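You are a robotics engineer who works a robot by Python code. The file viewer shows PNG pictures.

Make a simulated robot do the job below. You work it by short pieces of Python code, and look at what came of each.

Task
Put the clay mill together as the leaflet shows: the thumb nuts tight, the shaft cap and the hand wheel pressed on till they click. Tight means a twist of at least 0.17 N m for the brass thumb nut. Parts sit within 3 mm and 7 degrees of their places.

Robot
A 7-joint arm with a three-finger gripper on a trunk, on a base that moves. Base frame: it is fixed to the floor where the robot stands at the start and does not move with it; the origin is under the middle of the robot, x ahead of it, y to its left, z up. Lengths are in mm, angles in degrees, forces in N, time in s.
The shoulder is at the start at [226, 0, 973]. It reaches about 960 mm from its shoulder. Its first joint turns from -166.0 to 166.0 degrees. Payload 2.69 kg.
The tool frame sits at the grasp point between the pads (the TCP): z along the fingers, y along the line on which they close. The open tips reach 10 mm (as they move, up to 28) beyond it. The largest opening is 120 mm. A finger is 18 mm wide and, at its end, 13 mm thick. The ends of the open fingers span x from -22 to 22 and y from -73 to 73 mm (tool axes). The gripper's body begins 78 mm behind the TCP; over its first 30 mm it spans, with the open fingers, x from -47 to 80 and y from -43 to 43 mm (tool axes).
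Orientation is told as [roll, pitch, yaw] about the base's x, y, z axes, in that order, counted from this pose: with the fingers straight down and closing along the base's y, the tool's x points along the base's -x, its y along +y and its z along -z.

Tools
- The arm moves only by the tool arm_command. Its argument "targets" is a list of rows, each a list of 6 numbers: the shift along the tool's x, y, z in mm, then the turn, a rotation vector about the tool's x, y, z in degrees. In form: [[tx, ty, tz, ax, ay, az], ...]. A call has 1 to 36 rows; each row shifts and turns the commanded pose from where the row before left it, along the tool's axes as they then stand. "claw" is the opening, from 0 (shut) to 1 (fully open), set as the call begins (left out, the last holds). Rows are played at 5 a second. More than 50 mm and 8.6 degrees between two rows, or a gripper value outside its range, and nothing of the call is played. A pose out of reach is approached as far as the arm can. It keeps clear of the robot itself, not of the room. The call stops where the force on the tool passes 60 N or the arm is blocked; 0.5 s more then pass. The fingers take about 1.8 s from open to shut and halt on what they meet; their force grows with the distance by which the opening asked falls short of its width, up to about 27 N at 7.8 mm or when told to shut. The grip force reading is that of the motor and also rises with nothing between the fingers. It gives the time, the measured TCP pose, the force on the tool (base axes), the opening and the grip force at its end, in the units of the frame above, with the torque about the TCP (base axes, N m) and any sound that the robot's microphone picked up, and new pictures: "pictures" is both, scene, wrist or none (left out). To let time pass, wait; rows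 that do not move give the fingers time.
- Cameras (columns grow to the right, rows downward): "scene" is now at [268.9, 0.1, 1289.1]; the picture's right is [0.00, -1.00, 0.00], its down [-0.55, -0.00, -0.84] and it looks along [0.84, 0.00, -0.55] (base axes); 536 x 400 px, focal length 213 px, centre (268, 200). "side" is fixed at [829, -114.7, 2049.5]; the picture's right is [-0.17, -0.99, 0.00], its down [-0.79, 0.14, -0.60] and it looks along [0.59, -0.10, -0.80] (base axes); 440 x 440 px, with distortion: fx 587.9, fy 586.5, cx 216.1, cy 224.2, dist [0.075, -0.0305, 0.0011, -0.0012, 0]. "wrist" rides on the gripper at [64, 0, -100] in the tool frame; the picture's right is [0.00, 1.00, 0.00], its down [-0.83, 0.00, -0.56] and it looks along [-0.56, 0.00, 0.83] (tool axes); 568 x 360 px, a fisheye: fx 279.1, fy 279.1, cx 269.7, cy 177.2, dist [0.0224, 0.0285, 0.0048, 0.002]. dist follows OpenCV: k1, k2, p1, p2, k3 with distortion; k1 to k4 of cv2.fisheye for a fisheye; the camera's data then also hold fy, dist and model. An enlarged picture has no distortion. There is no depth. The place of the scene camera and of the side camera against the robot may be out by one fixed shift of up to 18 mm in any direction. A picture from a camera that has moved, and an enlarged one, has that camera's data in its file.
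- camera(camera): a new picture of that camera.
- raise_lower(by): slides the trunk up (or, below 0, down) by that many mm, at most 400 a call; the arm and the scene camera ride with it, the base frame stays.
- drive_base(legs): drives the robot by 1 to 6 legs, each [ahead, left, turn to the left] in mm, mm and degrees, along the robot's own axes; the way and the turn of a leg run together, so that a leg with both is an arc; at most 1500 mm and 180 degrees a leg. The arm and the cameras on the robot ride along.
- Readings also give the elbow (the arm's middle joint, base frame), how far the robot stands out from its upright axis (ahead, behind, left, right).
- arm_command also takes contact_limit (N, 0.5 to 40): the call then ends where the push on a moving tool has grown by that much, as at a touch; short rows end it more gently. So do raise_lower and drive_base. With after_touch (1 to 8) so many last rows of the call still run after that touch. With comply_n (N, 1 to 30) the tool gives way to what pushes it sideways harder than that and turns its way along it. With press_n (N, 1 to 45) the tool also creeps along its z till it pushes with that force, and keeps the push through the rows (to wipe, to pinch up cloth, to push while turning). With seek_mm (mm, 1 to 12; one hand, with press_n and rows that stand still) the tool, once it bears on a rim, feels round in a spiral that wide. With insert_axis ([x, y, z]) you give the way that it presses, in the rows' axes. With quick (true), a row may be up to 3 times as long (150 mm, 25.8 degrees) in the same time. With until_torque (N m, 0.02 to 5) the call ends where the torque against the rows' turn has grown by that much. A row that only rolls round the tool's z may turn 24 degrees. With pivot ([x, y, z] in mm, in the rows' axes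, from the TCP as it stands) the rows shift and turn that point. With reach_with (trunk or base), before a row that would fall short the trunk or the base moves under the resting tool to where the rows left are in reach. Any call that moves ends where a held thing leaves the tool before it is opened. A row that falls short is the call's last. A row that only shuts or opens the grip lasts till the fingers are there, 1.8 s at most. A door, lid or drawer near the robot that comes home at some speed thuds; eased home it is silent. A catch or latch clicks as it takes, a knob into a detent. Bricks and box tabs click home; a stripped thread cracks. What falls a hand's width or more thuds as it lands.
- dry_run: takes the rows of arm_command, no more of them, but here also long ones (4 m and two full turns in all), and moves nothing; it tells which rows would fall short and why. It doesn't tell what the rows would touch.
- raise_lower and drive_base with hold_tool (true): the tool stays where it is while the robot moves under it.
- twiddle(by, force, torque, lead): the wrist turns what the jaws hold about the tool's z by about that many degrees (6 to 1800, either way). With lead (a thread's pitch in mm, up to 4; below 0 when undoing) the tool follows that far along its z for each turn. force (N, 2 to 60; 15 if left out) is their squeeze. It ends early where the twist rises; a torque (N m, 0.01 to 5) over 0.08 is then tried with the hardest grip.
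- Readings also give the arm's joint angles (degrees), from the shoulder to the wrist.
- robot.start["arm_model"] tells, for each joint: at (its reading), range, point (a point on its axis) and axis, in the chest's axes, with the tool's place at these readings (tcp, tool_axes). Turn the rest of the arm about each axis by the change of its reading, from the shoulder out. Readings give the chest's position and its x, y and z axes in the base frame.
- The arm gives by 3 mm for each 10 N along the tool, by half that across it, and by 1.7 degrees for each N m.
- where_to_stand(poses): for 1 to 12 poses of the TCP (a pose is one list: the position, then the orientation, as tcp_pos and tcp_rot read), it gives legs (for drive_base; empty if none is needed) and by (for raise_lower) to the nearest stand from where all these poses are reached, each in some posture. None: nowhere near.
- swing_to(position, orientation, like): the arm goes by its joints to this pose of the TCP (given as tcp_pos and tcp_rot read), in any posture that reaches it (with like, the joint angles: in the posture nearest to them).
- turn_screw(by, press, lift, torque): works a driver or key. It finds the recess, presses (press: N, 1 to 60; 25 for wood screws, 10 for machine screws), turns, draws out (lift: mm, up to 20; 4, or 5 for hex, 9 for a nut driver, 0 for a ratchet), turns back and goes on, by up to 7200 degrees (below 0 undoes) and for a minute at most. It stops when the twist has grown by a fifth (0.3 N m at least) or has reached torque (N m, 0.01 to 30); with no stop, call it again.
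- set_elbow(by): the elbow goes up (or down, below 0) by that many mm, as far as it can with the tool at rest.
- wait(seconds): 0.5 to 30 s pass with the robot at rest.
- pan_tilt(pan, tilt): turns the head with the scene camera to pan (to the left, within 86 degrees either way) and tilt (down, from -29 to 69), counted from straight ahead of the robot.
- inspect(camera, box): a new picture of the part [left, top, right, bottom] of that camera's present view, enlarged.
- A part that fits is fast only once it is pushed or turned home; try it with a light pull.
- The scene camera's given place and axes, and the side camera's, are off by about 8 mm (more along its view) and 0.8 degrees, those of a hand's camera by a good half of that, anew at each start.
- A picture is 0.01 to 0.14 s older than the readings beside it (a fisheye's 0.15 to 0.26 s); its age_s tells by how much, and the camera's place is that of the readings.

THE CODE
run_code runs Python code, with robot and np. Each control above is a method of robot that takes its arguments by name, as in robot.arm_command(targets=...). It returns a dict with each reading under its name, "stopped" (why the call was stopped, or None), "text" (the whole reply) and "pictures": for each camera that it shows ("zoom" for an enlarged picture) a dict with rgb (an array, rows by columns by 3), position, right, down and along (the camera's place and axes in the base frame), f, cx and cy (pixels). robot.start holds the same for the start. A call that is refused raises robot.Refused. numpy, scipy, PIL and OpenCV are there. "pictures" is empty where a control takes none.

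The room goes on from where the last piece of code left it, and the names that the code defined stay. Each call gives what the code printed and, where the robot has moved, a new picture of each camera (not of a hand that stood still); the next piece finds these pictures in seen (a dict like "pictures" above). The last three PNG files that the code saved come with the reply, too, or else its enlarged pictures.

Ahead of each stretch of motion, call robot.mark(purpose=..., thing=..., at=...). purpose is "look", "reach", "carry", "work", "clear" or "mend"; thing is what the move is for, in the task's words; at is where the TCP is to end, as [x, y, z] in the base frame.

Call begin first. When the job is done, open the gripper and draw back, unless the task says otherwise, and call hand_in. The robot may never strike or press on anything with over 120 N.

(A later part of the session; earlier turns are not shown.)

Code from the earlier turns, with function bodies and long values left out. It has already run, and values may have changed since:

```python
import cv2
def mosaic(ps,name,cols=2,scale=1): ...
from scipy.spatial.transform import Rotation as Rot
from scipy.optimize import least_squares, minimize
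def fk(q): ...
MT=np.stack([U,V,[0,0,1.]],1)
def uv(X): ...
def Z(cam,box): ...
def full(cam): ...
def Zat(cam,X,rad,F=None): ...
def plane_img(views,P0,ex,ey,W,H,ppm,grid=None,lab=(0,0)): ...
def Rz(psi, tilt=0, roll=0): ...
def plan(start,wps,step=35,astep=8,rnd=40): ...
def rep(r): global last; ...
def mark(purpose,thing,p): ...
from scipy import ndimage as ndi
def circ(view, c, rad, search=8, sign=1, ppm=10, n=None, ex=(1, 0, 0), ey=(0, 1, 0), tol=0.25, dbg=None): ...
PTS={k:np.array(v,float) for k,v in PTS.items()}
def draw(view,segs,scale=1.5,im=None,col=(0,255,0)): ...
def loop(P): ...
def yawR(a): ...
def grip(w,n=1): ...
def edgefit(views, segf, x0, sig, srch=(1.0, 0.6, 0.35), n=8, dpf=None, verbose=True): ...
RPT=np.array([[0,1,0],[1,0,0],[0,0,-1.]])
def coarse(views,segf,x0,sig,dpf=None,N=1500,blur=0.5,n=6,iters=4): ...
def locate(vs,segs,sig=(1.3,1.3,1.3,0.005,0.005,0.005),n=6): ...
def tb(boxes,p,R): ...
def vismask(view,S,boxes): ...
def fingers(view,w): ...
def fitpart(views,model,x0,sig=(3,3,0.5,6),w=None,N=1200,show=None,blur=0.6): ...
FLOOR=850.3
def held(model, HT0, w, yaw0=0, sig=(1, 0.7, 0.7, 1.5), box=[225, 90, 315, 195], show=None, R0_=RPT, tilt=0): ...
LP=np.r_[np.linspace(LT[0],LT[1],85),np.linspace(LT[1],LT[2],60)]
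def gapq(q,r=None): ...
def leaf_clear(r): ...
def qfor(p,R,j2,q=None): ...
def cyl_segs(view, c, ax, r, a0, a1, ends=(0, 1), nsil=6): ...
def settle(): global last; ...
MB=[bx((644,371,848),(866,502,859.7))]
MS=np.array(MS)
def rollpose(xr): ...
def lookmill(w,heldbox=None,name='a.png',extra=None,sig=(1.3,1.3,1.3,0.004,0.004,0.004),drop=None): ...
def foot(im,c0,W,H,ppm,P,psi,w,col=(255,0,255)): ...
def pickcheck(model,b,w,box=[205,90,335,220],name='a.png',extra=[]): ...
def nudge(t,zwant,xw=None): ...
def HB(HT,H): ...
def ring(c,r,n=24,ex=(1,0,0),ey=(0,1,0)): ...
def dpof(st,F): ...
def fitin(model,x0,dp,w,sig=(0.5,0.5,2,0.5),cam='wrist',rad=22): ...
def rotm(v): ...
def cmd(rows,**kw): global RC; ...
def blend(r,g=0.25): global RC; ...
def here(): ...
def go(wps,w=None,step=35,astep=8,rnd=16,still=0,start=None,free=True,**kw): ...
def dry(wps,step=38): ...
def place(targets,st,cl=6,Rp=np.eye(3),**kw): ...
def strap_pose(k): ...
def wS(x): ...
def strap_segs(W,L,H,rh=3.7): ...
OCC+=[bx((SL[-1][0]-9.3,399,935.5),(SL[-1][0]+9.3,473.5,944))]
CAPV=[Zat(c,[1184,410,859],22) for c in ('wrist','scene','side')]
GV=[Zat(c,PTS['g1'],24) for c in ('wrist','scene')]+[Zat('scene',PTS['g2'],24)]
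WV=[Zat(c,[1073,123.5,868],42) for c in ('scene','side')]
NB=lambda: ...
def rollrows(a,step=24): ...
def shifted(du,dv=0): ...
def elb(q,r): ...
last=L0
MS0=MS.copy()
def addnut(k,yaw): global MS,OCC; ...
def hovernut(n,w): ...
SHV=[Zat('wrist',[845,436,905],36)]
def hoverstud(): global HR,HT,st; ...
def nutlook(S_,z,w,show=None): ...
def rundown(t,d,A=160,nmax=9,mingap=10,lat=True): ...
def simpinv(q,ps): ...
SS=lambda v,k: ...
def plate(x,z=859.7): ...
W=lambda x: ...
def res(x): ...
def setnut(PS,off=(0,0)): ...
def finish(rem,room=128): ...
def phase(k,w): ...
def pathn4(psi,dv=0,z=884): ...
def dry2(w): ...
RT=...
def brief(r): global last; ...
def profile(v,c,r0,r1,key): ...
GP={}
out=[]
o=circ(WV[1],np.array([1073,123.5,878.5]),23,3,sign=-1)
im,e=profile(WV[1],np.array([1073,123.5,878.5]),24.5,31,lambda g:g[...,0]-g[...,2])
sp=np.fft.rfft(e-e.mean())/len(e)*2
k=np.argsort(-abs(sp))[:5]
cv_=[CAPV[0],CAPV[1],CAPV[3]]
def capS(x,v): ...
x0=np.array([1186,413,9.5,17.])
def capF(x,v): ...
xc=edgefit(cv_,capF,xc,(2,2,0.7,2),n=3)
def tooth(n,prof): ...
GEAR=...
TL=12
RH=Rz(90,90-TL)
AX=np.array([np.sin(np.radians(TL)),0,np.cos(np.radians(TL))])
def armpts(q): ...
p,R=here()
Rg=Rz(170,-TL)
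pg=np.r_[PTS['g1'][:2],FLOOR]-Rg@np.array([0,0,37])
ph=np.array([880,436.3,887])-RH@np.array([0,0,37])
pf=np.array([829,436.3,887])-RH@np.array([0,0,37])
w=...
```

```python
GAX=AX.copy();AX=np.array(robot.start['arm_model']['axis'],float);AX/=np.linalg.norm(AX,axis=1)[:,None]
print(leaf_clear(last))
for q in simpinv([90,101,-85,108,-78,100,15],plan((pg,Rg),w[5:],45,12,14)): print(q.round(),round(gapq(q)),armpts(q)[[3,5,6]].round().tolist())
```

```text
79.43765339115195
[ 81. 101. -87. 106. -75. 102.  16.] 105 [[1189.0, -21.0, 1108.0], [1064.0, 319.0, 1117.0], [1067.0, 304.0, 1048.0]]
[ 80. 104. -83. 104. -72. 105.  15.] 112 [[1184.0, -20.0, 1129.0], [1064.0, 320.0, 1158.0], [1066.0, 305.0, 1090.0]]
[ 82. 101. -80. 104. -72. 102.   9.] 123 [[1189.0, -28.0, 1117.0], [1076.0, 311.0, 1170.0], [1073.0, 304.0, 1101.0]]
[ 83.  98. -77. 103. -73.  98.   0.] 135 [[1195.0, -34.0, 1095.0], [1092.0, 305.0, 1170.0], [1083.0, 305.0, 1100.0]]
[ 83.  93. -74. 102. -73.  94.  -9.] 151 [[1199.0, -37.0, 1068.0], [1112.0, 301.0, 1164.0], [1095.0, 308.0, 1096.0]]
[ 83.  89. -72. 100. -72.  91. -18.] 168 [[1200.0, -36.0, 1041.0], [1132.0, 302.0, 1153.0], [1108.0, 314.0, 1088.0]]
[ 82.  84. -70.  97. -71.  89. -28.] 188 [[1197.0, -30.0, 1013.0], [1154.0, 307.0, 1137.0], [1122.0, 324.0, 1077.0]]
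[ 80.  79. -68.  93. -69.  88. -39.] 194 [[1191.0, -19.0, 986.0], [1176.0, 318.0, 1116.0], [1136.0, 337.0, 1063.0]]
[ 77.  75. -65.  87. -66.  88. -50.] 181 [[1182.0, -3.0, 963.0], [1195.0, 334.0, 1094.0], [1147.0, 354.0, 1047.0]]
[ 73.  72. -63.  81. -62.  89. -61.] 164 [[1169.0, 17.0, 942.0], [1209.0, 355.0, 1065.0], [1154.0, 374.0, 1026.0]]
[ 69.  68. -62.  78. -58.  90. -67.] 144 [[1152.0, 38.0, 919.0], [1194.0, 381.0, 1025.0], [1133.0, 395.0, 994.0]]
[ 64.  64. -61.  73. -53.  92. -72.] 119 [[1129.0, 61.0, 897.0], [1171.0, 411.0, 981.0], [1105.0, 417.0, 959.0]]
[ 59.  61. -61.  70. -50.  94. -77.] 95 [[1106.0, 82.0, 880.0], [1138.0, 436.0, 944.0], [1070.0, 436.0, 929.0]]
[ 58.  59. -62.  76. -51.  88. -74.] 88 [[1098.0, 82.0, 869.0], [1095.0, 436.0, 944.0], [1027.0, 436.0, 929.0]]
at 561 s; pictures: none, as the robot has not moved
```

```python
def simshow(q0,start,w,every=3,step=45,astep=8):
    ps=plan(start,w,step,astep,14);q=np.array(q0,float);Q=[]
    for pp in ps:
        q=simpinv(q,[pp])[-1]
        if q[1]>124.5: q=qfor(*pp,124.5,q)
        Q.append(q)
    for i in list(range(0,len(Q)-1,every))+[len(Q)-1]:
        P=armpts(Q[i]);print(ps[i][0].round(),Q[i].round(),'leaf',round(gapq(Q[i])),'elbow',P[3].round(),'wrist',P[5].round())
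    return Q[-1]
for psi in (170,110):
    Rg=Rz(psi,-TL);pg=np.r_[PTS['g1'][:2],FLOOR]-Rg@np.array([0,0,37])
    q=qfor(pg,Rg,118,[81,101,-87,106,-75,102,psi-155]);print('--',psi)
    q=simshow(q,(pg,Rg),[(pg+[0,0,40],Rg),([1010,415,925],Rz(100,55)),(ph,RH),(pf,RH)])
print('-- from here');Rg=Rz(150,-TL);pg=np.r_[PTS['g1'][:2],FLOOR]-Rg@np.array([0,0,37])
q=simshow(last['joint angles'],here(),[([p[0],p[1],1005],R),([860,425,1005],Rz(262)),([1000,405,995],Rz(215)),(pg+[0,0,45],Rg),(pg,Rg)])
```

```text
-- 170
[1073.  271.  886.] [  80.  118. -100.  106.  -63.   86.   10.] leaf 104 elbow [1155.  -20. 1203.] wrist [1064.  319. 1117.]
[1062.  296.  926.] [ 84. 115. -92. 104. -60.  84.  -4.] leaf 126 elbow [1166.  -41. 1192.] wrist [1083.  309. 1160.]
[1045.  333.  926.] [ 85. 105. -86. 100. -59.  80. -23.] leaf 158 elbow [1189.  -47. 1133.] wrist [1121.  308. 1147.]
[1030.  369.  925.] [ 82.  93. -82.  93. -55.  80. -45.] leaf 197 elbow [1197.  -30. 1065.] wrist [1160.  326. 1117.]
[1013.  406.  925.] [ 75.  83. -77.  81. -50.  85. -68.] leaf 185 elbow [1184.   13. 1005.] wrist [1194.  368. 1071.]
[942. 430. 903.] [ 66.  72. -74.  72. -41.  88. -80.] leaf 137 elbow [1146.   61.  938.] wrist [1166.  420.  978.]
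[865. 436. 895.] [ 61.  67. -75.  76. -40.  82. -80.] leaf 112 elbow [1124.   77.  908.] wrist [1095.  436.  944.]
-- 110
[1067.  266.  886.] [ 83. 118. -96. 116. -74.  83. -40.] leaf 51 elbow [1159.  -40. 1205.] wrist [1021.  282. 1117.]
[1053.  301.  926.] [ 84. 113. -88. 107. -64.  83. -51.] leaf 111 elbow [1173.  -46. 1179.] wrist [1070.  300. 1161.]
[1034.  353.  926.] [ 81. 100. -85.  94. -55.  82. -63.] leaf 179 elbow [1191.  -25. 1105.] wrist [1139.  332. 1135.]
[1014.  404.  925.] [ 75.  88. -82.  80. -46.  84. -74.] leaf 191 elbow [1185.   13. 1030.] wrist [1192.  371. 1076.]
[941. 431. 903.] [ 66.  75. -79.  71. -36.  86. -83.] leaf 143 elbow [1151.   60.  953.] wrist [1164.  421.  975.]
[865. 436. 895.] [ 62.  70. -79.  76. -35.  80. -83.] leaf 120 elbow [1132.   77.  925.] wrist [1095.  436.  944.]
-- from here
[689. 411. 981.] [  28.  124. -100.   86.  -55.   84.  154.] leaf 79 elbow [ 958.  169. 1236.] wrist [ 689.  410. 1216.]
[ 796.  420. 1005.] [ 42. 123. -94.  87. -57.  88. 133.] leaf 92 elbow [1022.  137. 1232.] wrist [ 796.  419. 1240.]
[ 896.  420. 1002.] [ 53. 119. -91.  87. -61.  91. 104.] leaf 96 elbow [1074.  106. 1215.] wrist [ 896.  420. 1238.]
[965. 410. 997.] [ 60. 115. -87.  87. -65.  94.  75.] leaf 111 elbow [1109.   80. 1195.] wrist [ 965.  410. 1233.]
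[1012.  381.  984.] [ 66. 112. -85.  90. -67.  97.  49.] leaf 122 elbow [1136.   53. 1177.] wrist [1012.  390. 1219.]
[1037.  333.  961.] [ 72. 109. -84.  97. -69. 100.  27.] leaf 114 elbow [1159.   23. 1160.] wrist [1030.  359. 1195.]
[1062.  285.  939.] [ 79. 106. -83. 104. -72. 103.   5.] leaf 100 elbow [1177.  -10. 1145.] wrist [1043.  325. 1170.]
[1070.  270.  886.] [ 81. 102. -87. 109. -78. 100.  -2.] leaf 85 elbow [1187.  -21. 1118.] wrist [1046.  312. 1117.]
at 561 s; pictures: none, as the robot has not moved
```

```python
def toolof(q):
    C=np.array(last['chest position']);A=np.array(last['chest axes']).T;t,Rq,_=fk(q);return uv(C+A@t),MT.T@A@Rq
HANDP=np.array([[x_,y_,z_] for x_,y_,z_ in [(22,32,32),(-22,32,32),(9,-32,32),(-9,-32,32),(0,0,50),(-47,43,-78),(-47,-43,-78),(85,25,-90),(85,-25,-90),(36,43,-78),(36,-43,-78)]],float)
def swingsim(qa,qb,n=8):
    for s in np.linspace(0,1,n+1):
        q=np.array(qa)+s*(np.array(qb)-qa);p,R=toolof(q);H=p+HANDP@R.T;P=armpts(q)
        print(p.round(),'low %.0f'%H[:,2].min(),'umin %.0f'%H[:,0].min(),'hand-leaf %.0f'%np.linalg.norm(LP[None]-H[:,None],axis=2).min(),'arm-leaf %.0f'%gapq(q),'elbow',P[3].round(),'wrist',P[5].round())
for j2 in (85,95,105):
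    q=qfor(ph,RH,j2,[66,j2,-100,72,-15,85,-90]);print(j2,q.round(),armpts(q)[3].round(),round(gapq(q)))
qH=qfor(ph+[5,0,5],RH,95,[66,95,-100,72,-15,85,-90])
for psi in (150,):
    Rg=Rz(psi,-TL);pg=np.r_[PTS['g1'][:2],FLOOR]-Rg@np.array([0,0,37])
    qa=qfor(pg+[0,0,30],Rg,103,[81,101,-87,106,-75,102,psi-155]);print(qa.round(),qH.round());swingsim(qa,qH)
```

```text
85 [ 63.  85. -98.  69. -13.  82. -98.] [1150.   79. 1003.] 147
95 [  60.   95. -113.   69.    4.   81. -108.] [1143.   93. 1057.] 153
105 [  54.  105. -132.   69.   23.   84. -120.] [1116.  116. 1110.] 148
[ 81. 103. -83. 108. -76. 104.  -2.] [  61.   95. -113.   68.    4.   82. -108.]
[1070.  270.  916.] low 868 umin 997 hand-leaf 120 arm-leaf 90 elbow [1186.  -21. 1124.] wrist [1046.  312. 1147.]
[1039.  274.  898.] low 850 umin 972 hand-leaf 116 arm-leaf 110 elbow [1183.   -6. 1116.] wrist [1062.  335. 1125.]
[1008.  281.  888.] low 843 umin 954 hand-leaf 114 arm-leaf 130 elbow [1180.    9. 1108.] wrist [1077.  356. 1100.]
[980. 294. 884.] low 835 umin 945 hand-leaf 118 arm-leaf 150 elbow [1175.   24. 1099.] wrist [1091.  375. 1075.]
[956. 312. 884.] low 834 umin 924 hand-leaf 128 arm-leaf 168 elbow [1171.   38. 1091.] wrist [1104.  391. 1049.]
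[937. 336. 888.] low 839 umin 899 hand-leaf 142 arm-leaf 180 elbow [1165.   52. 1082.] wrist [1117.  406. 1023.]
[925. 365. 892.] low 849 umin 881 hand-leaf 161 arm-leaf 174 elbow [1159.   66. 1074.] wrist [1129.  418.  997.]
[919. 399. 896.] low 860 umin 872 hand-leaf 180 arm-leaf 164 elbow [1151.   79. 1066.] wrist [1140.  428.  972.]
[921. 436. 900.] low 870 umin 872 hand-leaf 199 arm-leaf 154 elbow [1144.   91. 1057.] wrist [1151.  436.  949.]
at 561 s; pictures: none, as the robot has not moved
```

```python
def pickpose(c,psi,depth,z0=FLOOR):
    Rg=Rz(psi,-TL);return np.r_[c[:2],z0]-Rg@np.array([0,0,depth]),Rg
for n,psi in (('g2',90),('g1',90)):
    pg,Rg=pickpose(PTS[n],psi,37)
    q=qfor(pg,Rg,124.5,[85,124,-105,110,-70,80,-60]);print('--',n,psi)
    q=simshow(q,(pg,Rg),[(pg+[0,0,35],Rg),([1010,420,925],Rz(90,55)),(ph,RH),(pf,RH)])
print('-- to g2');pg,Rg=pickpose(PTS['g2'],90,37);p,R=here()
w1=[([p[0],p[1],1005],R),([860,425,1005],Rz(262)),([1010,405,995],Rz(205)),(pg+[0,0,40],Rg),(pg+[0,0,17],Rg)]
q=simshow(last['joint angles'],here(),w1);dry2(w1)
```

```text
-- g2 90
[1162.  230.  886.] [  96.  124. -100.  116.  -74.   70.  -74.] leaf 142 elbow [1149. -109. 1238.] wrist [1113.  230. 1117.]
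[1125.  275.  922.] [ 91. 118. -95. 103. -59.  79. -82.] leaf 175 elbow [1167.  -82. 1205.] wrist [1142.  275. 1157.]
[1074.  340.  924.] [ 81. 107. -94.  87. -46.  85. -86.] leaf 215 elbow [1181.  -22. 1141.] wrist [1180.  340. 1134.]
[1023.  404.  925.] [ 70.  95. -92.  70. -35.  90. -89.] leaf 186 elbow [1170.   44. 1072.] wrist [1201.  404. 1078.]
[941. 432. 903.] [ 65.  82. -89.  68. -26.  86. -91.] leaf 149 elbow [1154.   71.  992.] wrist [1165.  432.  976.]
[865. 436. 895.] [ 63.  78. -89.  76. -24.  77. -89.] leaf 135 elbow [1143.   78.  964.] wrist [1095.  436.  944.]
-- g1 90
[1066.  263.  886.] [ 85. 124. -98. 120. -73.  73. -59.] leaf 45 elbow [1142.  -54. 1239.] wrist [1017.  263. 1117.]
[1053.  301.  922.] [ 84. 117. -92. 107. -61.  79. -71.] leaf 110 elbow [1163.  -46. 1201.] wrist [1070.  301. 1157.]
[1034.  354.  924.] [ 78. 105. -91.  90. -49.  84. -80.] leaf 183 elbow [1179.   -6. 1131.] wrist [1140.  354. 1134.]
[1015.  407.  925.] [ 69.  93. -89.  71. -38.  90. -87.] leaf 182 elbow [1170.   46. 1062.] wrist [1194.  407. 1078.]
[941. 432. 903.] [ 65.  80. -86.  68. -28.  87. -89.] leaf 146 elbow [1152.   70.  982.] wrist [1165.  432.  976.]
[865. 436. 895.] [ 63.  76. -86.  76. -27.  78. -87.] leaf 131 elbow [1141.   77.  953.] wrist [1095.  436.  944.]
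-- to g2
[689. 411. 981.] [  28.  124. -100.   86.  -55.   84.  154.] leaf 79 elbow [ 958.  169. 1236.] wrist [ 689.  410. 1216.]
[ 796.  420. 1005.] [ 42. 123. -94.  87. -57.  88. 133.] leaf 92 elbow [1022.  137. 1232.] wrist [ 796.  419. 1240.]
[ 892.  421. 1003.] [ 52. 119. -91.  87. -61.  91. 105.] leaf 95 elbow [1072.  108. 1215.] wrist [ 892.  421. 1238.]
[953. 413. 999.] [ 59. 116. -88.  87. -65.  94.  76.] leaf 107 elbow [1104.   86. 1196.] wrist [ 953.  412. 1234.]
[1012.  401.  993.] [ 64. 112. -85.  86. -68.  96.  48.] leaf 128 elbow [1130.   63. 1178.] wrist [1011.  402. 1229.]
[1044.  366.  980.] [ 70. 110. -83.  92. -71.  99.  24.] leaf 129 elbow [1150.   36. 1166.] wrist [1035.  375. 1215.]
[1075.  330.  966.] [ 76. 108. -82.  98. -74. 100.  -0.] leaf 128 elbow [1169.    3. 1154.] wrist [1054.  343. 1200.]
[1106.  294.  952.] [ 83. 106. -81. 104. -79. 101. -25.] leaf 125 elbow [1184.  -35. 1142.] wrist [1074.  307. 1185.]
[1136.  259.  938.] [ 90. 103. -80. 110. -83. 100. -50.] leaf 130 elbow [1195.  -78. 1129.] wrist [1094.  267. 1170.]
[1162.  230.  903.] [ 97. 100. -82. 115. -89.  97. -71.] leaf 143 elbow [1202. -120. 1105.] wrist [1113.  230. 1134.]
17 every row is in reach
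at 561 s; pictures: scene, wrist, side
```

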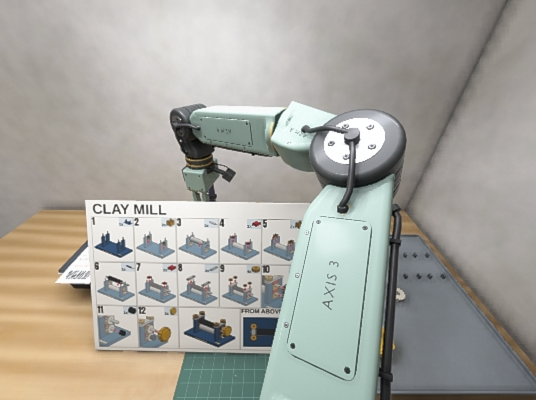

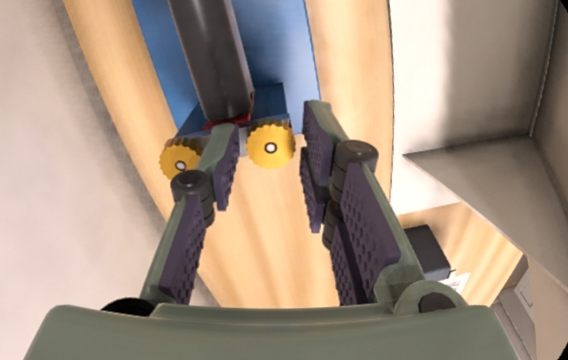

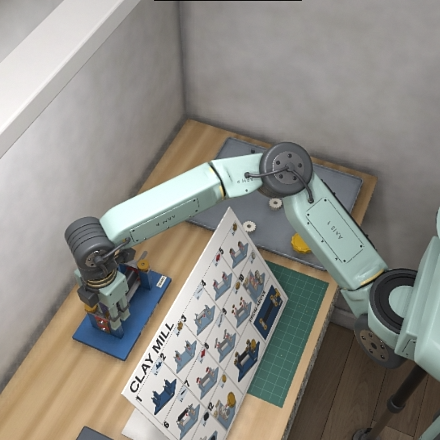

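```python
mark('reach','gear',pg)
r=go(w1,w=44,rnd=14)
r=robot.set_elbow(by=135);rep(r);settle()
def hoverpart(model,c,yaw,w,rad,sig=(2.5,2.5,1.5,3)):
    v=Zat('wrist',c,rad);sh=[]
    x=fitpart([v],model,[c[0],c[1],FLOOR,yaw],sig=sig,w=w,show=sh,blur=0.3);p,R=v.tool();t=R.T@(x[:3]-p);print('in tool',t,'down',(R.T@[0,0,-1]).round(3));mosaic(sh,'a.png',1,1.5);return x,t
x,t=hoverpart(GEAR,PTS['g2'],7.8,44,23)
```

```text
t567 cam [1159.83  226.5   906.9 ] [ 90.16  -0.06 -12.21] tcp-cam [-0.03  1.46 -0.8 ] F [0.75 0.14 0.4 ] T [0.01 0.04 0.03] w 44.3 g 0.2
    q [97.3, 101.3, -81.5, 115.9, -87.6, 96.7, -70.5] elbow [1202. -122. 1113.] leaf 140 trunk -3.0 stop: None ["joints allow a turn about the tool's z of: [240.0, -100.0]"]
    aim error [-1.44 -2.67  2.46] cmd [ 90.07  -0.02 -12.04]
t568 cam [1159.71  227.68  905.38] [ 90.17  -0.15 -12.34] tcp-cam [-0.29  0.49  1.02] F [-0.58  0.33  0.  ] T [-0.02 -0.01 -0.03] w 44.3 g 0.1
    q [98.1, 109.9, -86.8, 115.9, -82.3, 88.1, -71.1] elbow [1188. -124. 1162.] leaf 140 trunk -3.0 stop: None ['out of reach, approached as far as the arm can: row 1']
edgefit n264 med 0.02 inl 1.00
[1169.83  231.55  850.24    8.08]
in tool [ 2.22  4.15 56.01] down [0.21 0.   0.98]
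at 568 s; pictures: scene, wrist, side, a.png
```

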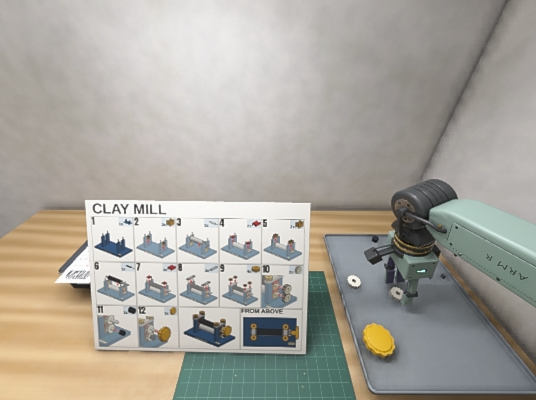

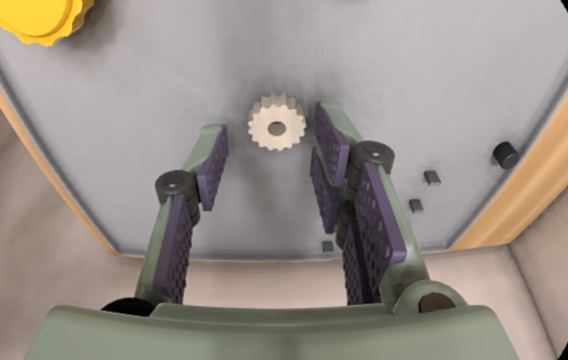

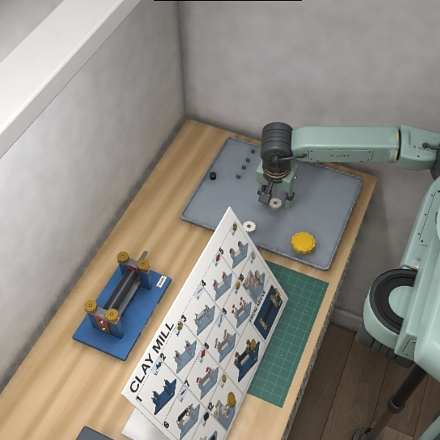

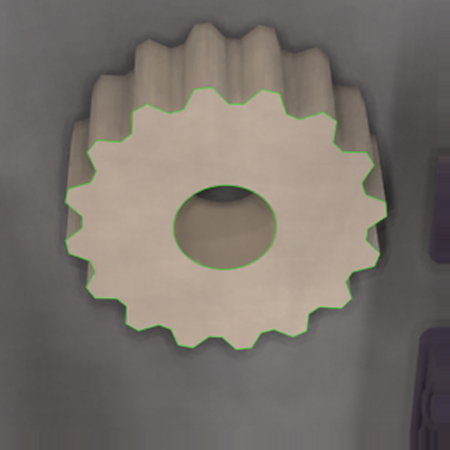

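```python
def descend(t,goal,h=14,cl=3):
    D=t-np.array(goal);r=cmd([[*(D-h*GAX),0,0,0],[*(h*GAX),0,0,0]],contact_limit=cl,comply_n=10);brief(r);settle();return r
descend(t,(1.7,0.3,36.8))
x,t=hoverpart(GEAR,np.r_[x[:2],862],x[3],44,26,sig=(1.5,1.5,1.2,2))
```

```text
t570 q [97.3, 108.4, -89.1, 115.6, -84.5, 86.8, -70.9] leaf 142 F [-0.6 -0.3  0. ] T [ 0.01 -0.    0.04] w 44.3 0.0 []
edgefit n264 med 0.02 inl 1.00
[1169.49  232.59  851.31    8.03]
in tool [ 1.99  0.72 36.33] down [0.21 0.   0.98]
at 570 s; pictures: scene, wrist, side, a.png
```

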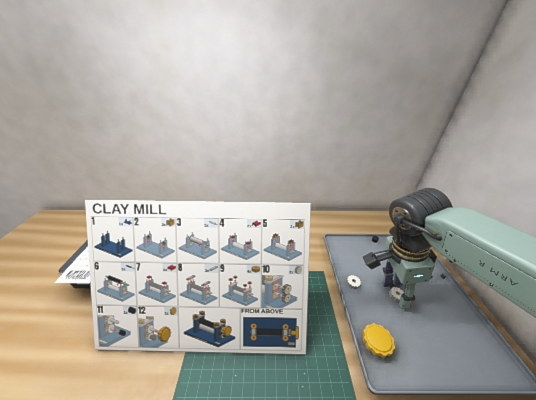

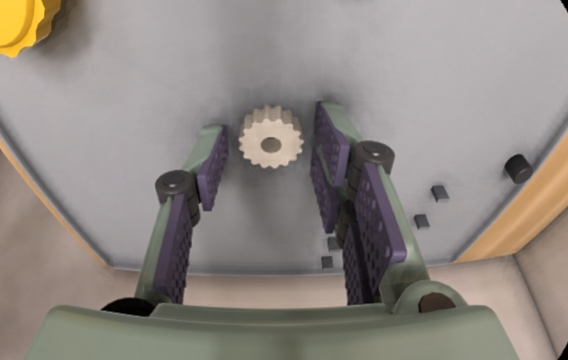

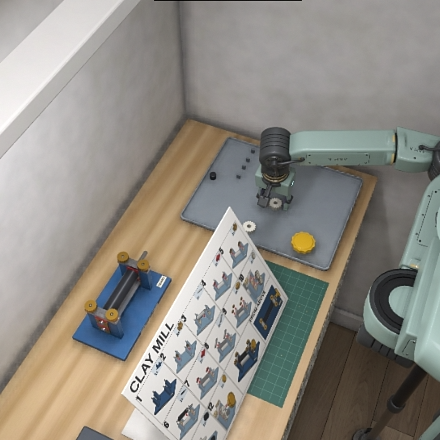

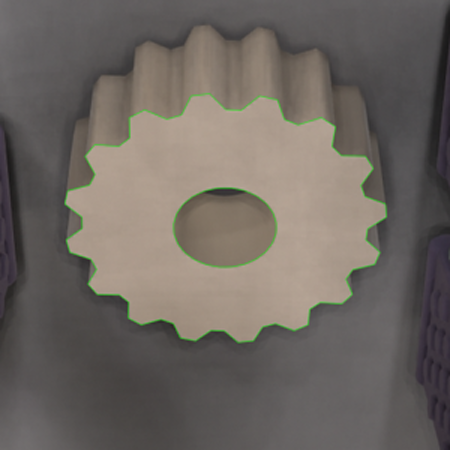

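```python
grip(22)
mark('carry','gear',pf)
p,R=here()
r=go([(p+[0,0,35],R),([1020,418,925],Rz(90,50))],comply_n=25,rnd=20)
r=robot.set_elbow(by=150);rep(r)
sh=[];HT,HR=held(GEAR,t,32,8,sig=(1,0.7,1,6),box=[222,98,318,186],show=sh,tilt=3,R0_=RT(TL)@RPT);print('axis in tool',HR[:,2]);mosaic(sh,'a.png',1)
ph=np.array([877,436.3,887.5])-RH@HT
q=simshow(last['joint angles'],here(),[(ph,RH),(pf,RH)],2)
```

```text
t571 cam [1163.87  231.81  887.25] [ 90.24  -0.07 -12.11] tcp-cam [-0.9  -1.39  0.55] F [0.25 1.25 1.3 ] T [-0.01 -0.03  0.  ] w 29.5 g 20.0
    q [97.4, 108.4, -89.1, 115.6, -84.4, 86.8, -70.9] elbow [1188. -121. 1151.] leaf 142 trunk -3.0 stop: None ['mean force: [-0.19, 0.33, 0.02]', "joints allow a turn about the tool's z of: [110.0, -100.0]"]
t573 cam [1020.51  419.92  924.81] [89.89  0.35 50.02] tcp-cam [-0.97 -0.63  1.69] F [-0.5   0.03  0.  ] T [-0.   -0.01  0.  ] w 29.5 g 19.7
    q [66.7, 87.2, -79.3, 66.9, -46.5, 95.6, -83.5] elbow [1162.   63. 1026.] leaf 164 trunk -3.0 stop: None ["joints allow a turn about the tool's z of: [290.0, -90.0]"]
    aim error [0.47 1.4  0.1 ] cmd [89.99  0.07 50.01]
t575 cam [1021.19  417.66  926.25] [89.77  0.36 49.76] tcp-cam [-1.99  1.41 -0.25] F [-0.39  0.22 -0.4 ] T [0.01 0.01 0.01] w 29.5 g 19.7
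    q [60.8, 114.8, -125.1, 67.2, -1.8, 83.6, -109.1] elbow [1126.   75. 1172.] leaf 187 trunk -3.0 stop: None []
edgefit n243 med 0.03 inl 0.98
held [ 1.94  0.88 36.23] [14.62  3.03 -0.09]
axis in tool [-0.21 -0.   -0.98]
[1021.  418.  926.] [  61.  115. -125.   67.   -2.   84. -109.] leaf 187 elbow [1124.   77. 1170.] wrist [1201.  418. 1077.]
[965. 427. 909.] [  60.  107. -122.   69.    5.   83. -110.] leaf 172 elbow [1135.   87. 1126.] wrist [1177.  427. 1010.]
[907. 435. 894.] [  59.   99. -119.   71.   10.   80. -112.] leaf 153 elbow [1136.   99. 1077.] wrist [1137.  435.  943.]
[865. 436. 895.] [  58.  100. -118.   76.   11.   74. -112.] leaf 151 elbow [1132.  104. 1082.] wrist [1095.  436.  944.]
at 575 s; pictures: scene, wrist, side, a.png
```

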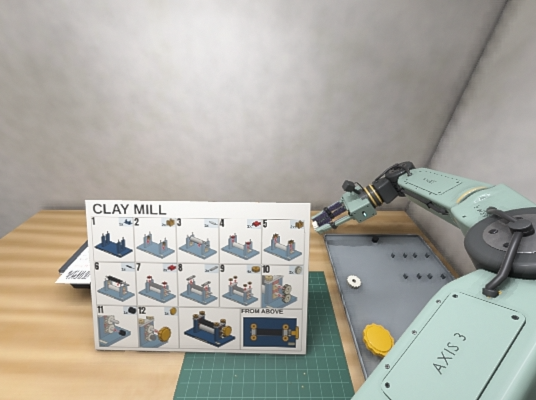

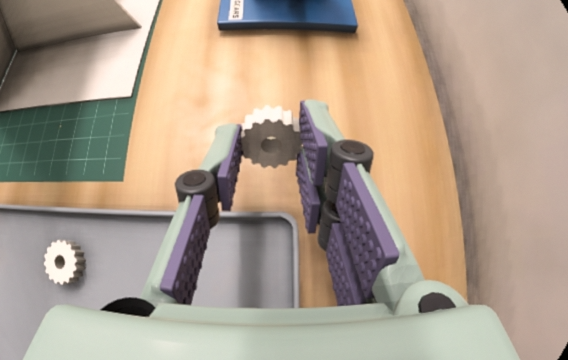

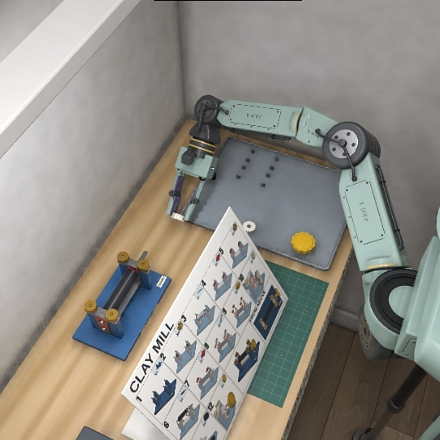

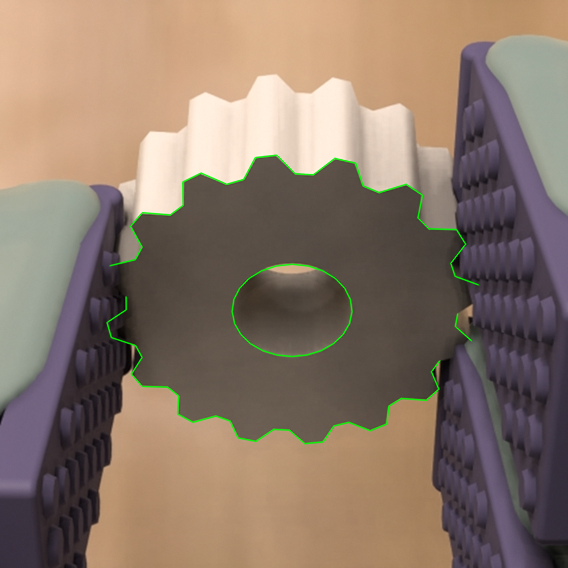

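```python
def held2(model,HT0,w,yaw0=0,tilt0=TL,sig=(1,0.7,1,3,2,1),box=[222,98,318,186],show=None,v=None):
    v=v or Z('wrist',box);p,R=v.tool();S=model[0]
    def pose(x): return np.array(HT0)+x[:3],Rot.from_euler('yx',[tilt0+x[4],x[5]],degrees=True).as_matrix()@RPT@yawR(yaw0+x[3])
    def world(x): t,Rp=pose(x);return p+(t+S@Rp.T)@R.T
    t,Rp=pose(np.zeros(6));m=vismask(v,world(np.zeros(6)),tb(model[1],p+R@t,R@Rp)+fingers(v,w));f=lambda x,v:world(x)[m]
    x=coarse([v],f,np.zeros(6),sig,N=700,n=2,blur=0.3);x=edgefit([v],f,x,sig,(0.6,0.4,0.25),n=3);t,Rp=pose(x);print('held',t,'yaw %.1f tilt %.1f %.1f'%(yaw0+x[3],tilt0+x[4],x[5]))
    if show is not None: show.append(draw(v,f(x,v),1))
    return t,Rp,yaw0+x[3]
ph=np.array([878,436.3,888])-RH@HT
r=go([(ph,RH)],comply_n=25);settle()
sh=[];HT,HR,GY=held2(GEAR,HT,31,0,sig=(0.7,0.5,0.7,9,2,1),show=sh)
F=full('wrist');v=Zat('wrist',[845,436,915],42,F);s=Zat('side',[855,436,905],45)
p,R=v.tool();print('gear face',p+R@HT,'axis',R@HR[:,2])
SH={'lo':np.array([854.,436.3,887.]),'up':np.array([872.5,436.3,919.])}
def shaftS(v,c,u0=829.5): return cyl_segs(v,np.array(c,float),(1,0,0),5,u0-c[0],-3,ends=())+list(ring(c,3.2,16,(0,1,0),(0,0,1)))
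mosaic([draw(v,list(MS)+shaftS(v,SH['lo'])+shaftS(v,SH['up']),1.5),draw(s,list(MS)+shaftS(s,SH['lo'])+shaftS(s,SH['up']),1.9)],'a.png',2)
```

```text
t576 cam [913.35 435.41 892.8 ] [90.02  0.36 77.79] tcp-cam [-0.7   0.77  1.1 ] F [ 0.19 -0.11 -0.1 ] T [-0.   -0.01  0.03] w 29.5 g 19.4
    q [59.8, 97.1, -116.5, 69.7, 7.6, 80.5, -110.3] elbow [1142.   98. 1066.] leaf 154 trunk -3.0 stop: None ["joints allow a turn about the tool's z of: [300.0, -90.0]"]
    aim error [-0.39  0.17 -0.84] cmd [90.03  0.08 77.97]
edgefit n216 med 0.03 inl 0.98
held [ 1.83  0.86 36.36] yaw 7.6 tilt 12.1 -0.1
gear face [877.71 436.39 886.9 ] axis [ 1.   -0.01  0.  ]
at 576 s; pictures: scene, wrist, side, a.png
```

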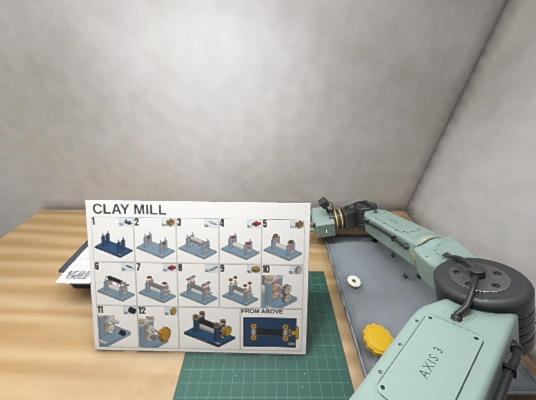

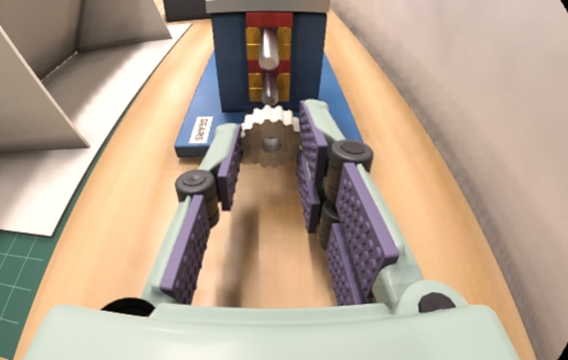

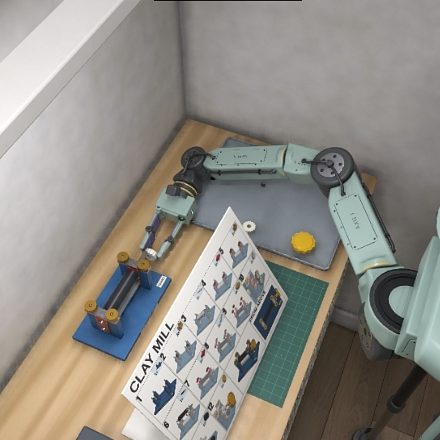

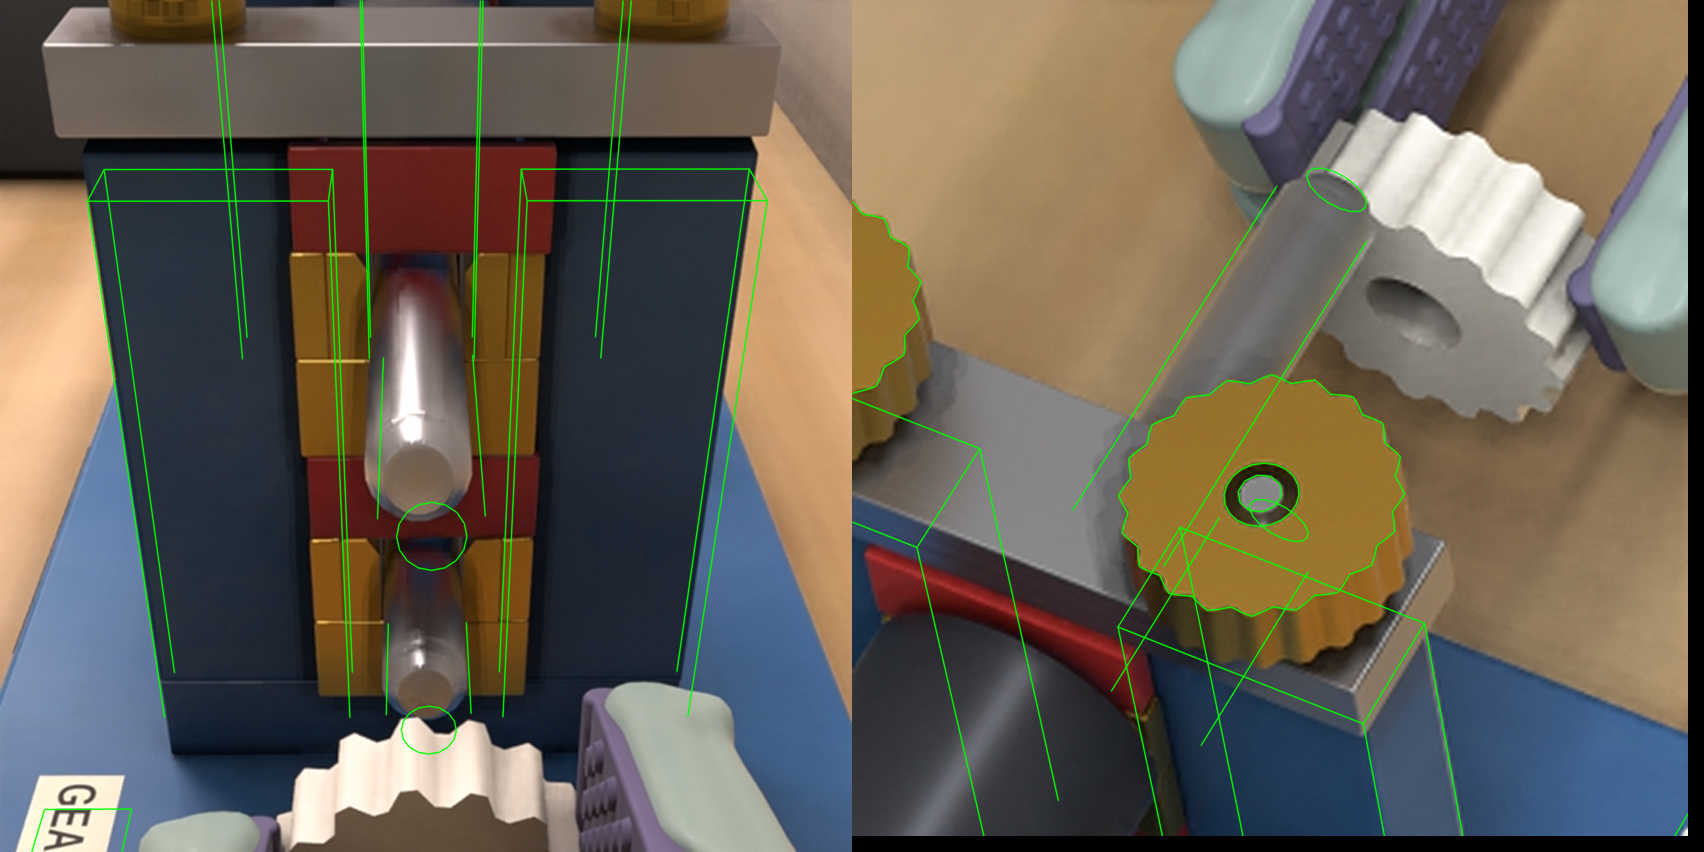

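```python
A_=MS0.reshape(-1,3);A_=A_[(A_[:,0]>800)&(A_[:,0]<830)&(A_[:,2]<950)];print(np.unique(A_[:,0].round(1)),np.unique(A_[:,1].round(1)),np.unique(A_[:,2].round(1))[[0,-1]])
def seg(a,b,n): a,b=np.array(a,float),np.array(b,float);return [(a+(b-a)*k/n,a+(b-a)*(k+1)/n) for k in range(n)]
uf=A_[:,0].max();v0,v1=A_[:,1].min(),A_[:,1].max();vc=(v0+v1)/2;print(uf,v0,v1)
# hand-picked points: post corners (top, foot), strap corners
P3=np.array([(uf,v0,935.6),(uf,v1,935.6),(uf,v0,859.7),(828.5,vc-36.5,943.85),(828.5,vc+36.5,943.85),(828.5,vc-36.5,935.85),(828.5,vc+36.5,935.85)])
Q=np.array([(83,153),(758,153),(171,753),(42,44),(780,44),(56,136),(768,135)])/1.5
sg=np.r_[[4.]*3,[0.02]*3]
s_=least_squares(lambda x:np.r_[(v.proj(P3,dp=x)-Q).ravel()/1.5,x/sg],np.zeros(6));v.dp=s_.x.copy();print(s_.x[:3],np.degrees(s_.x[3:]),s_.fun[:-6].round(1))
p,R=v.tool();print('gear face',p+R@HT,'axis',R@HR[:,2])
LV=[(828.9,vc-12,z_) for z_ in (872,882,894.5,904,914,926.5,935.5)]
Sx=[(np.array(a),np.array(a)+[0,24,0]) for a in LV]
GS=lambda p,R:(p+R@HT)+np.r_[GEAR[0],GEAR[0]-[0,0,12]]@(R@HR).T
mosaic([draw(v,list(MS0)+Sx+shaftS(v,SH['lo'])+shaftS(v,SH['up']),1.5),draw(s,GS(p,R),1.9)],'a.png',2)
```

```text
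[813.6 819.5 825.4 825.5] [400.1 406.5 412.9 419.3 425.7 446.8 453.2 459.6 466.  472.4] [871.  933.6]
825.4626399620515 400.0866133768574 472.4170865882108
[ 2.81  6.94 -3.3 ] [-0.4   0.11  1.72] [-5.  -6.3  0.5 -6.6 -0.9  1.1  2.4  2.7  0.2  2.   2.9  3.4 -0.5  3.6]
gear face [880.36 439.1  883.83] axis [ 1.    0.02 -0.  ]
at 576 s; pictures: a.png
```

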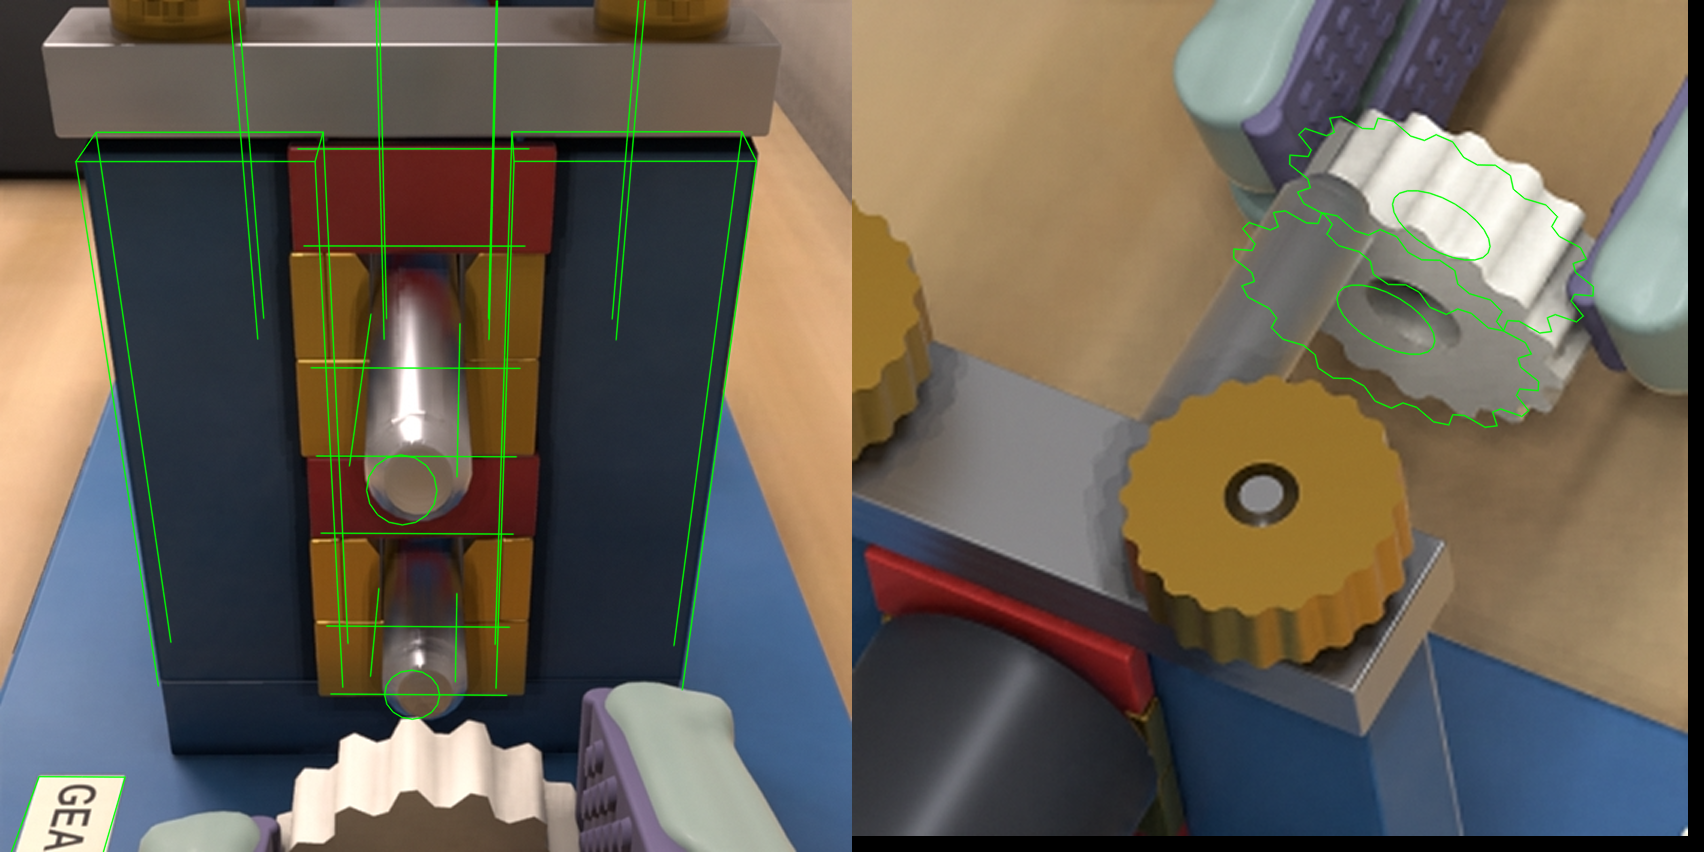

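```python
FACE=np.array(seg((uf,v0,861),(uf,v0,932.5),8)+seg((uf,v1,875),(uf,v1,932.5),7)+seg((uf,v0+1,933.6),(uf,v0+21,933.6),3)+seg((uf,v1-21,933.6),(uf,v1-1,933.6),3)+seg((uf,v0+1,871),(uf,v0+21,871),3)+seg((uf,v1-21,871),(uf,v1-1,871),3)+seg((uf,v0+1,859.7),(uf,v0+30,859.7),3))
LAB=MS0[(MS0[:,:,2]<861).all(1)];print(LAB.reshape(-1,3).min(0),LAB.reshape(-1,3).max(0))
vl=Zat('wrist',LAB.reshape(-1,3).mean(0),22,F)
s.dp=np.zeros(6);ms=MS[vismask(s,MS,MB+OCC)&(MS.mean(1)[:,2]>950)];locate([s],[ms],sig=(0.6,0.6,0.6,1e-5,1e-5,1e-5),n=3)
# gear in the side camera
Rg=v.tool()[1]@HR;v.dp=np.zeros(6);p,R=v.tool();Rg=R@HR;g0=p+R@HT
Gs=np.r_[GEAR[0][64:]-[0,0,12],GEAR[0][:64]-[0,0,12],GEAR[0][:64]];Wg=Gs@Rg.T;mid=Wg.mean(1)
keep=np.r_[np.ones(24,bool),(mid[24:88,1]<6)&(mid[24:88,1]>-12),(mid[88:,2]>9)&(mid[88:,1]<8)];Wg=Wg[keep]
xg=coarse([s],lambda x,u:g0+x+Wg,np.zeros(3),(2,2,0.1),N=600,n=2,blur=0.3);xg=edgefit([s],lambda x,u:g0+x+Wg,xg,(1,1,0.01),n=3);gs=g0+xg;qg=s.proj(gs);print('gear on side ray',gs,s.pose()[0])
P3=np.array([(uf,v0,933.6),(uf,v1,933.6),(uf,v0,859.7),(uf,v0,871)]);Q=np.array([(83,153),(758,153),(171,753),(163,682)])/1.5
def gearres(x):
    v.dp=x.copy();p,R=v.tool();return (s.proj(p+R@HT)-qg).ravel()
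s_=least_squares(lambda x:np.r_[(v.proj(P3,dp=x)-Q).ravel()/2,gearres(x)/1,x/sg],np.zeros(6));x6=s_.x;print(x6[:3],np.degrees(x6[3:]),s_.fun[:-6].round(1))
d_={id(v):FACE,id(vl):LAB}
x6=edgefit([v,vl],lambda x,u:d_[id(u)],x6,np.r_[[2.]*3,[0.01]*3],(0.9,0.5,0.35),n=4,dpf=lambda x:x);vl.dp=x6.copy();print(x6[:3],np.degrees(x6[3:]),gearres(x6))
p,R=v.tool();print('gear face',p+R@HT,'axis',(R@HR[:,2]).round(3))
mosaic([draw(v,list(FACE)+Sx+shaftS(v,SH['lo'])+shaftS(v,SH['up']),1.5),draw(s,list(gs+Wg)+list(ms),1.9),draw(vl,LAB,1.5)],'a.png',2)
```

```text
[831.03 382.36 859.81] [861.46 394.66 859.81]
edgefit n393 med 0.03 inl 0.97
dp [ 0.04  0.02 -0.15] [-0. -0.  0.]
edgefit n187 med 0.05 inl 0.98
gear on side ray [880.43 435.82 886.84] [ 258.89  -21.92 2033.91]
[ 4.32  0.94 -3.07] [-0.13 -0.02  0.06] [-0.3  0.9  0.4  0.1  0.2 -0.7 -0.6 -0.4  0.1  0.2]
edgefit n170 med 0.05 inl 0.74
[ 5.17 -1.01 -5.24] [ 0.04  0.65 -0.55] [1.99 3.83]
gear face [881.9  436.6  883.02] axis [ 1.   -0.02 -0.01]
at 576 s; pictures: a.png
```

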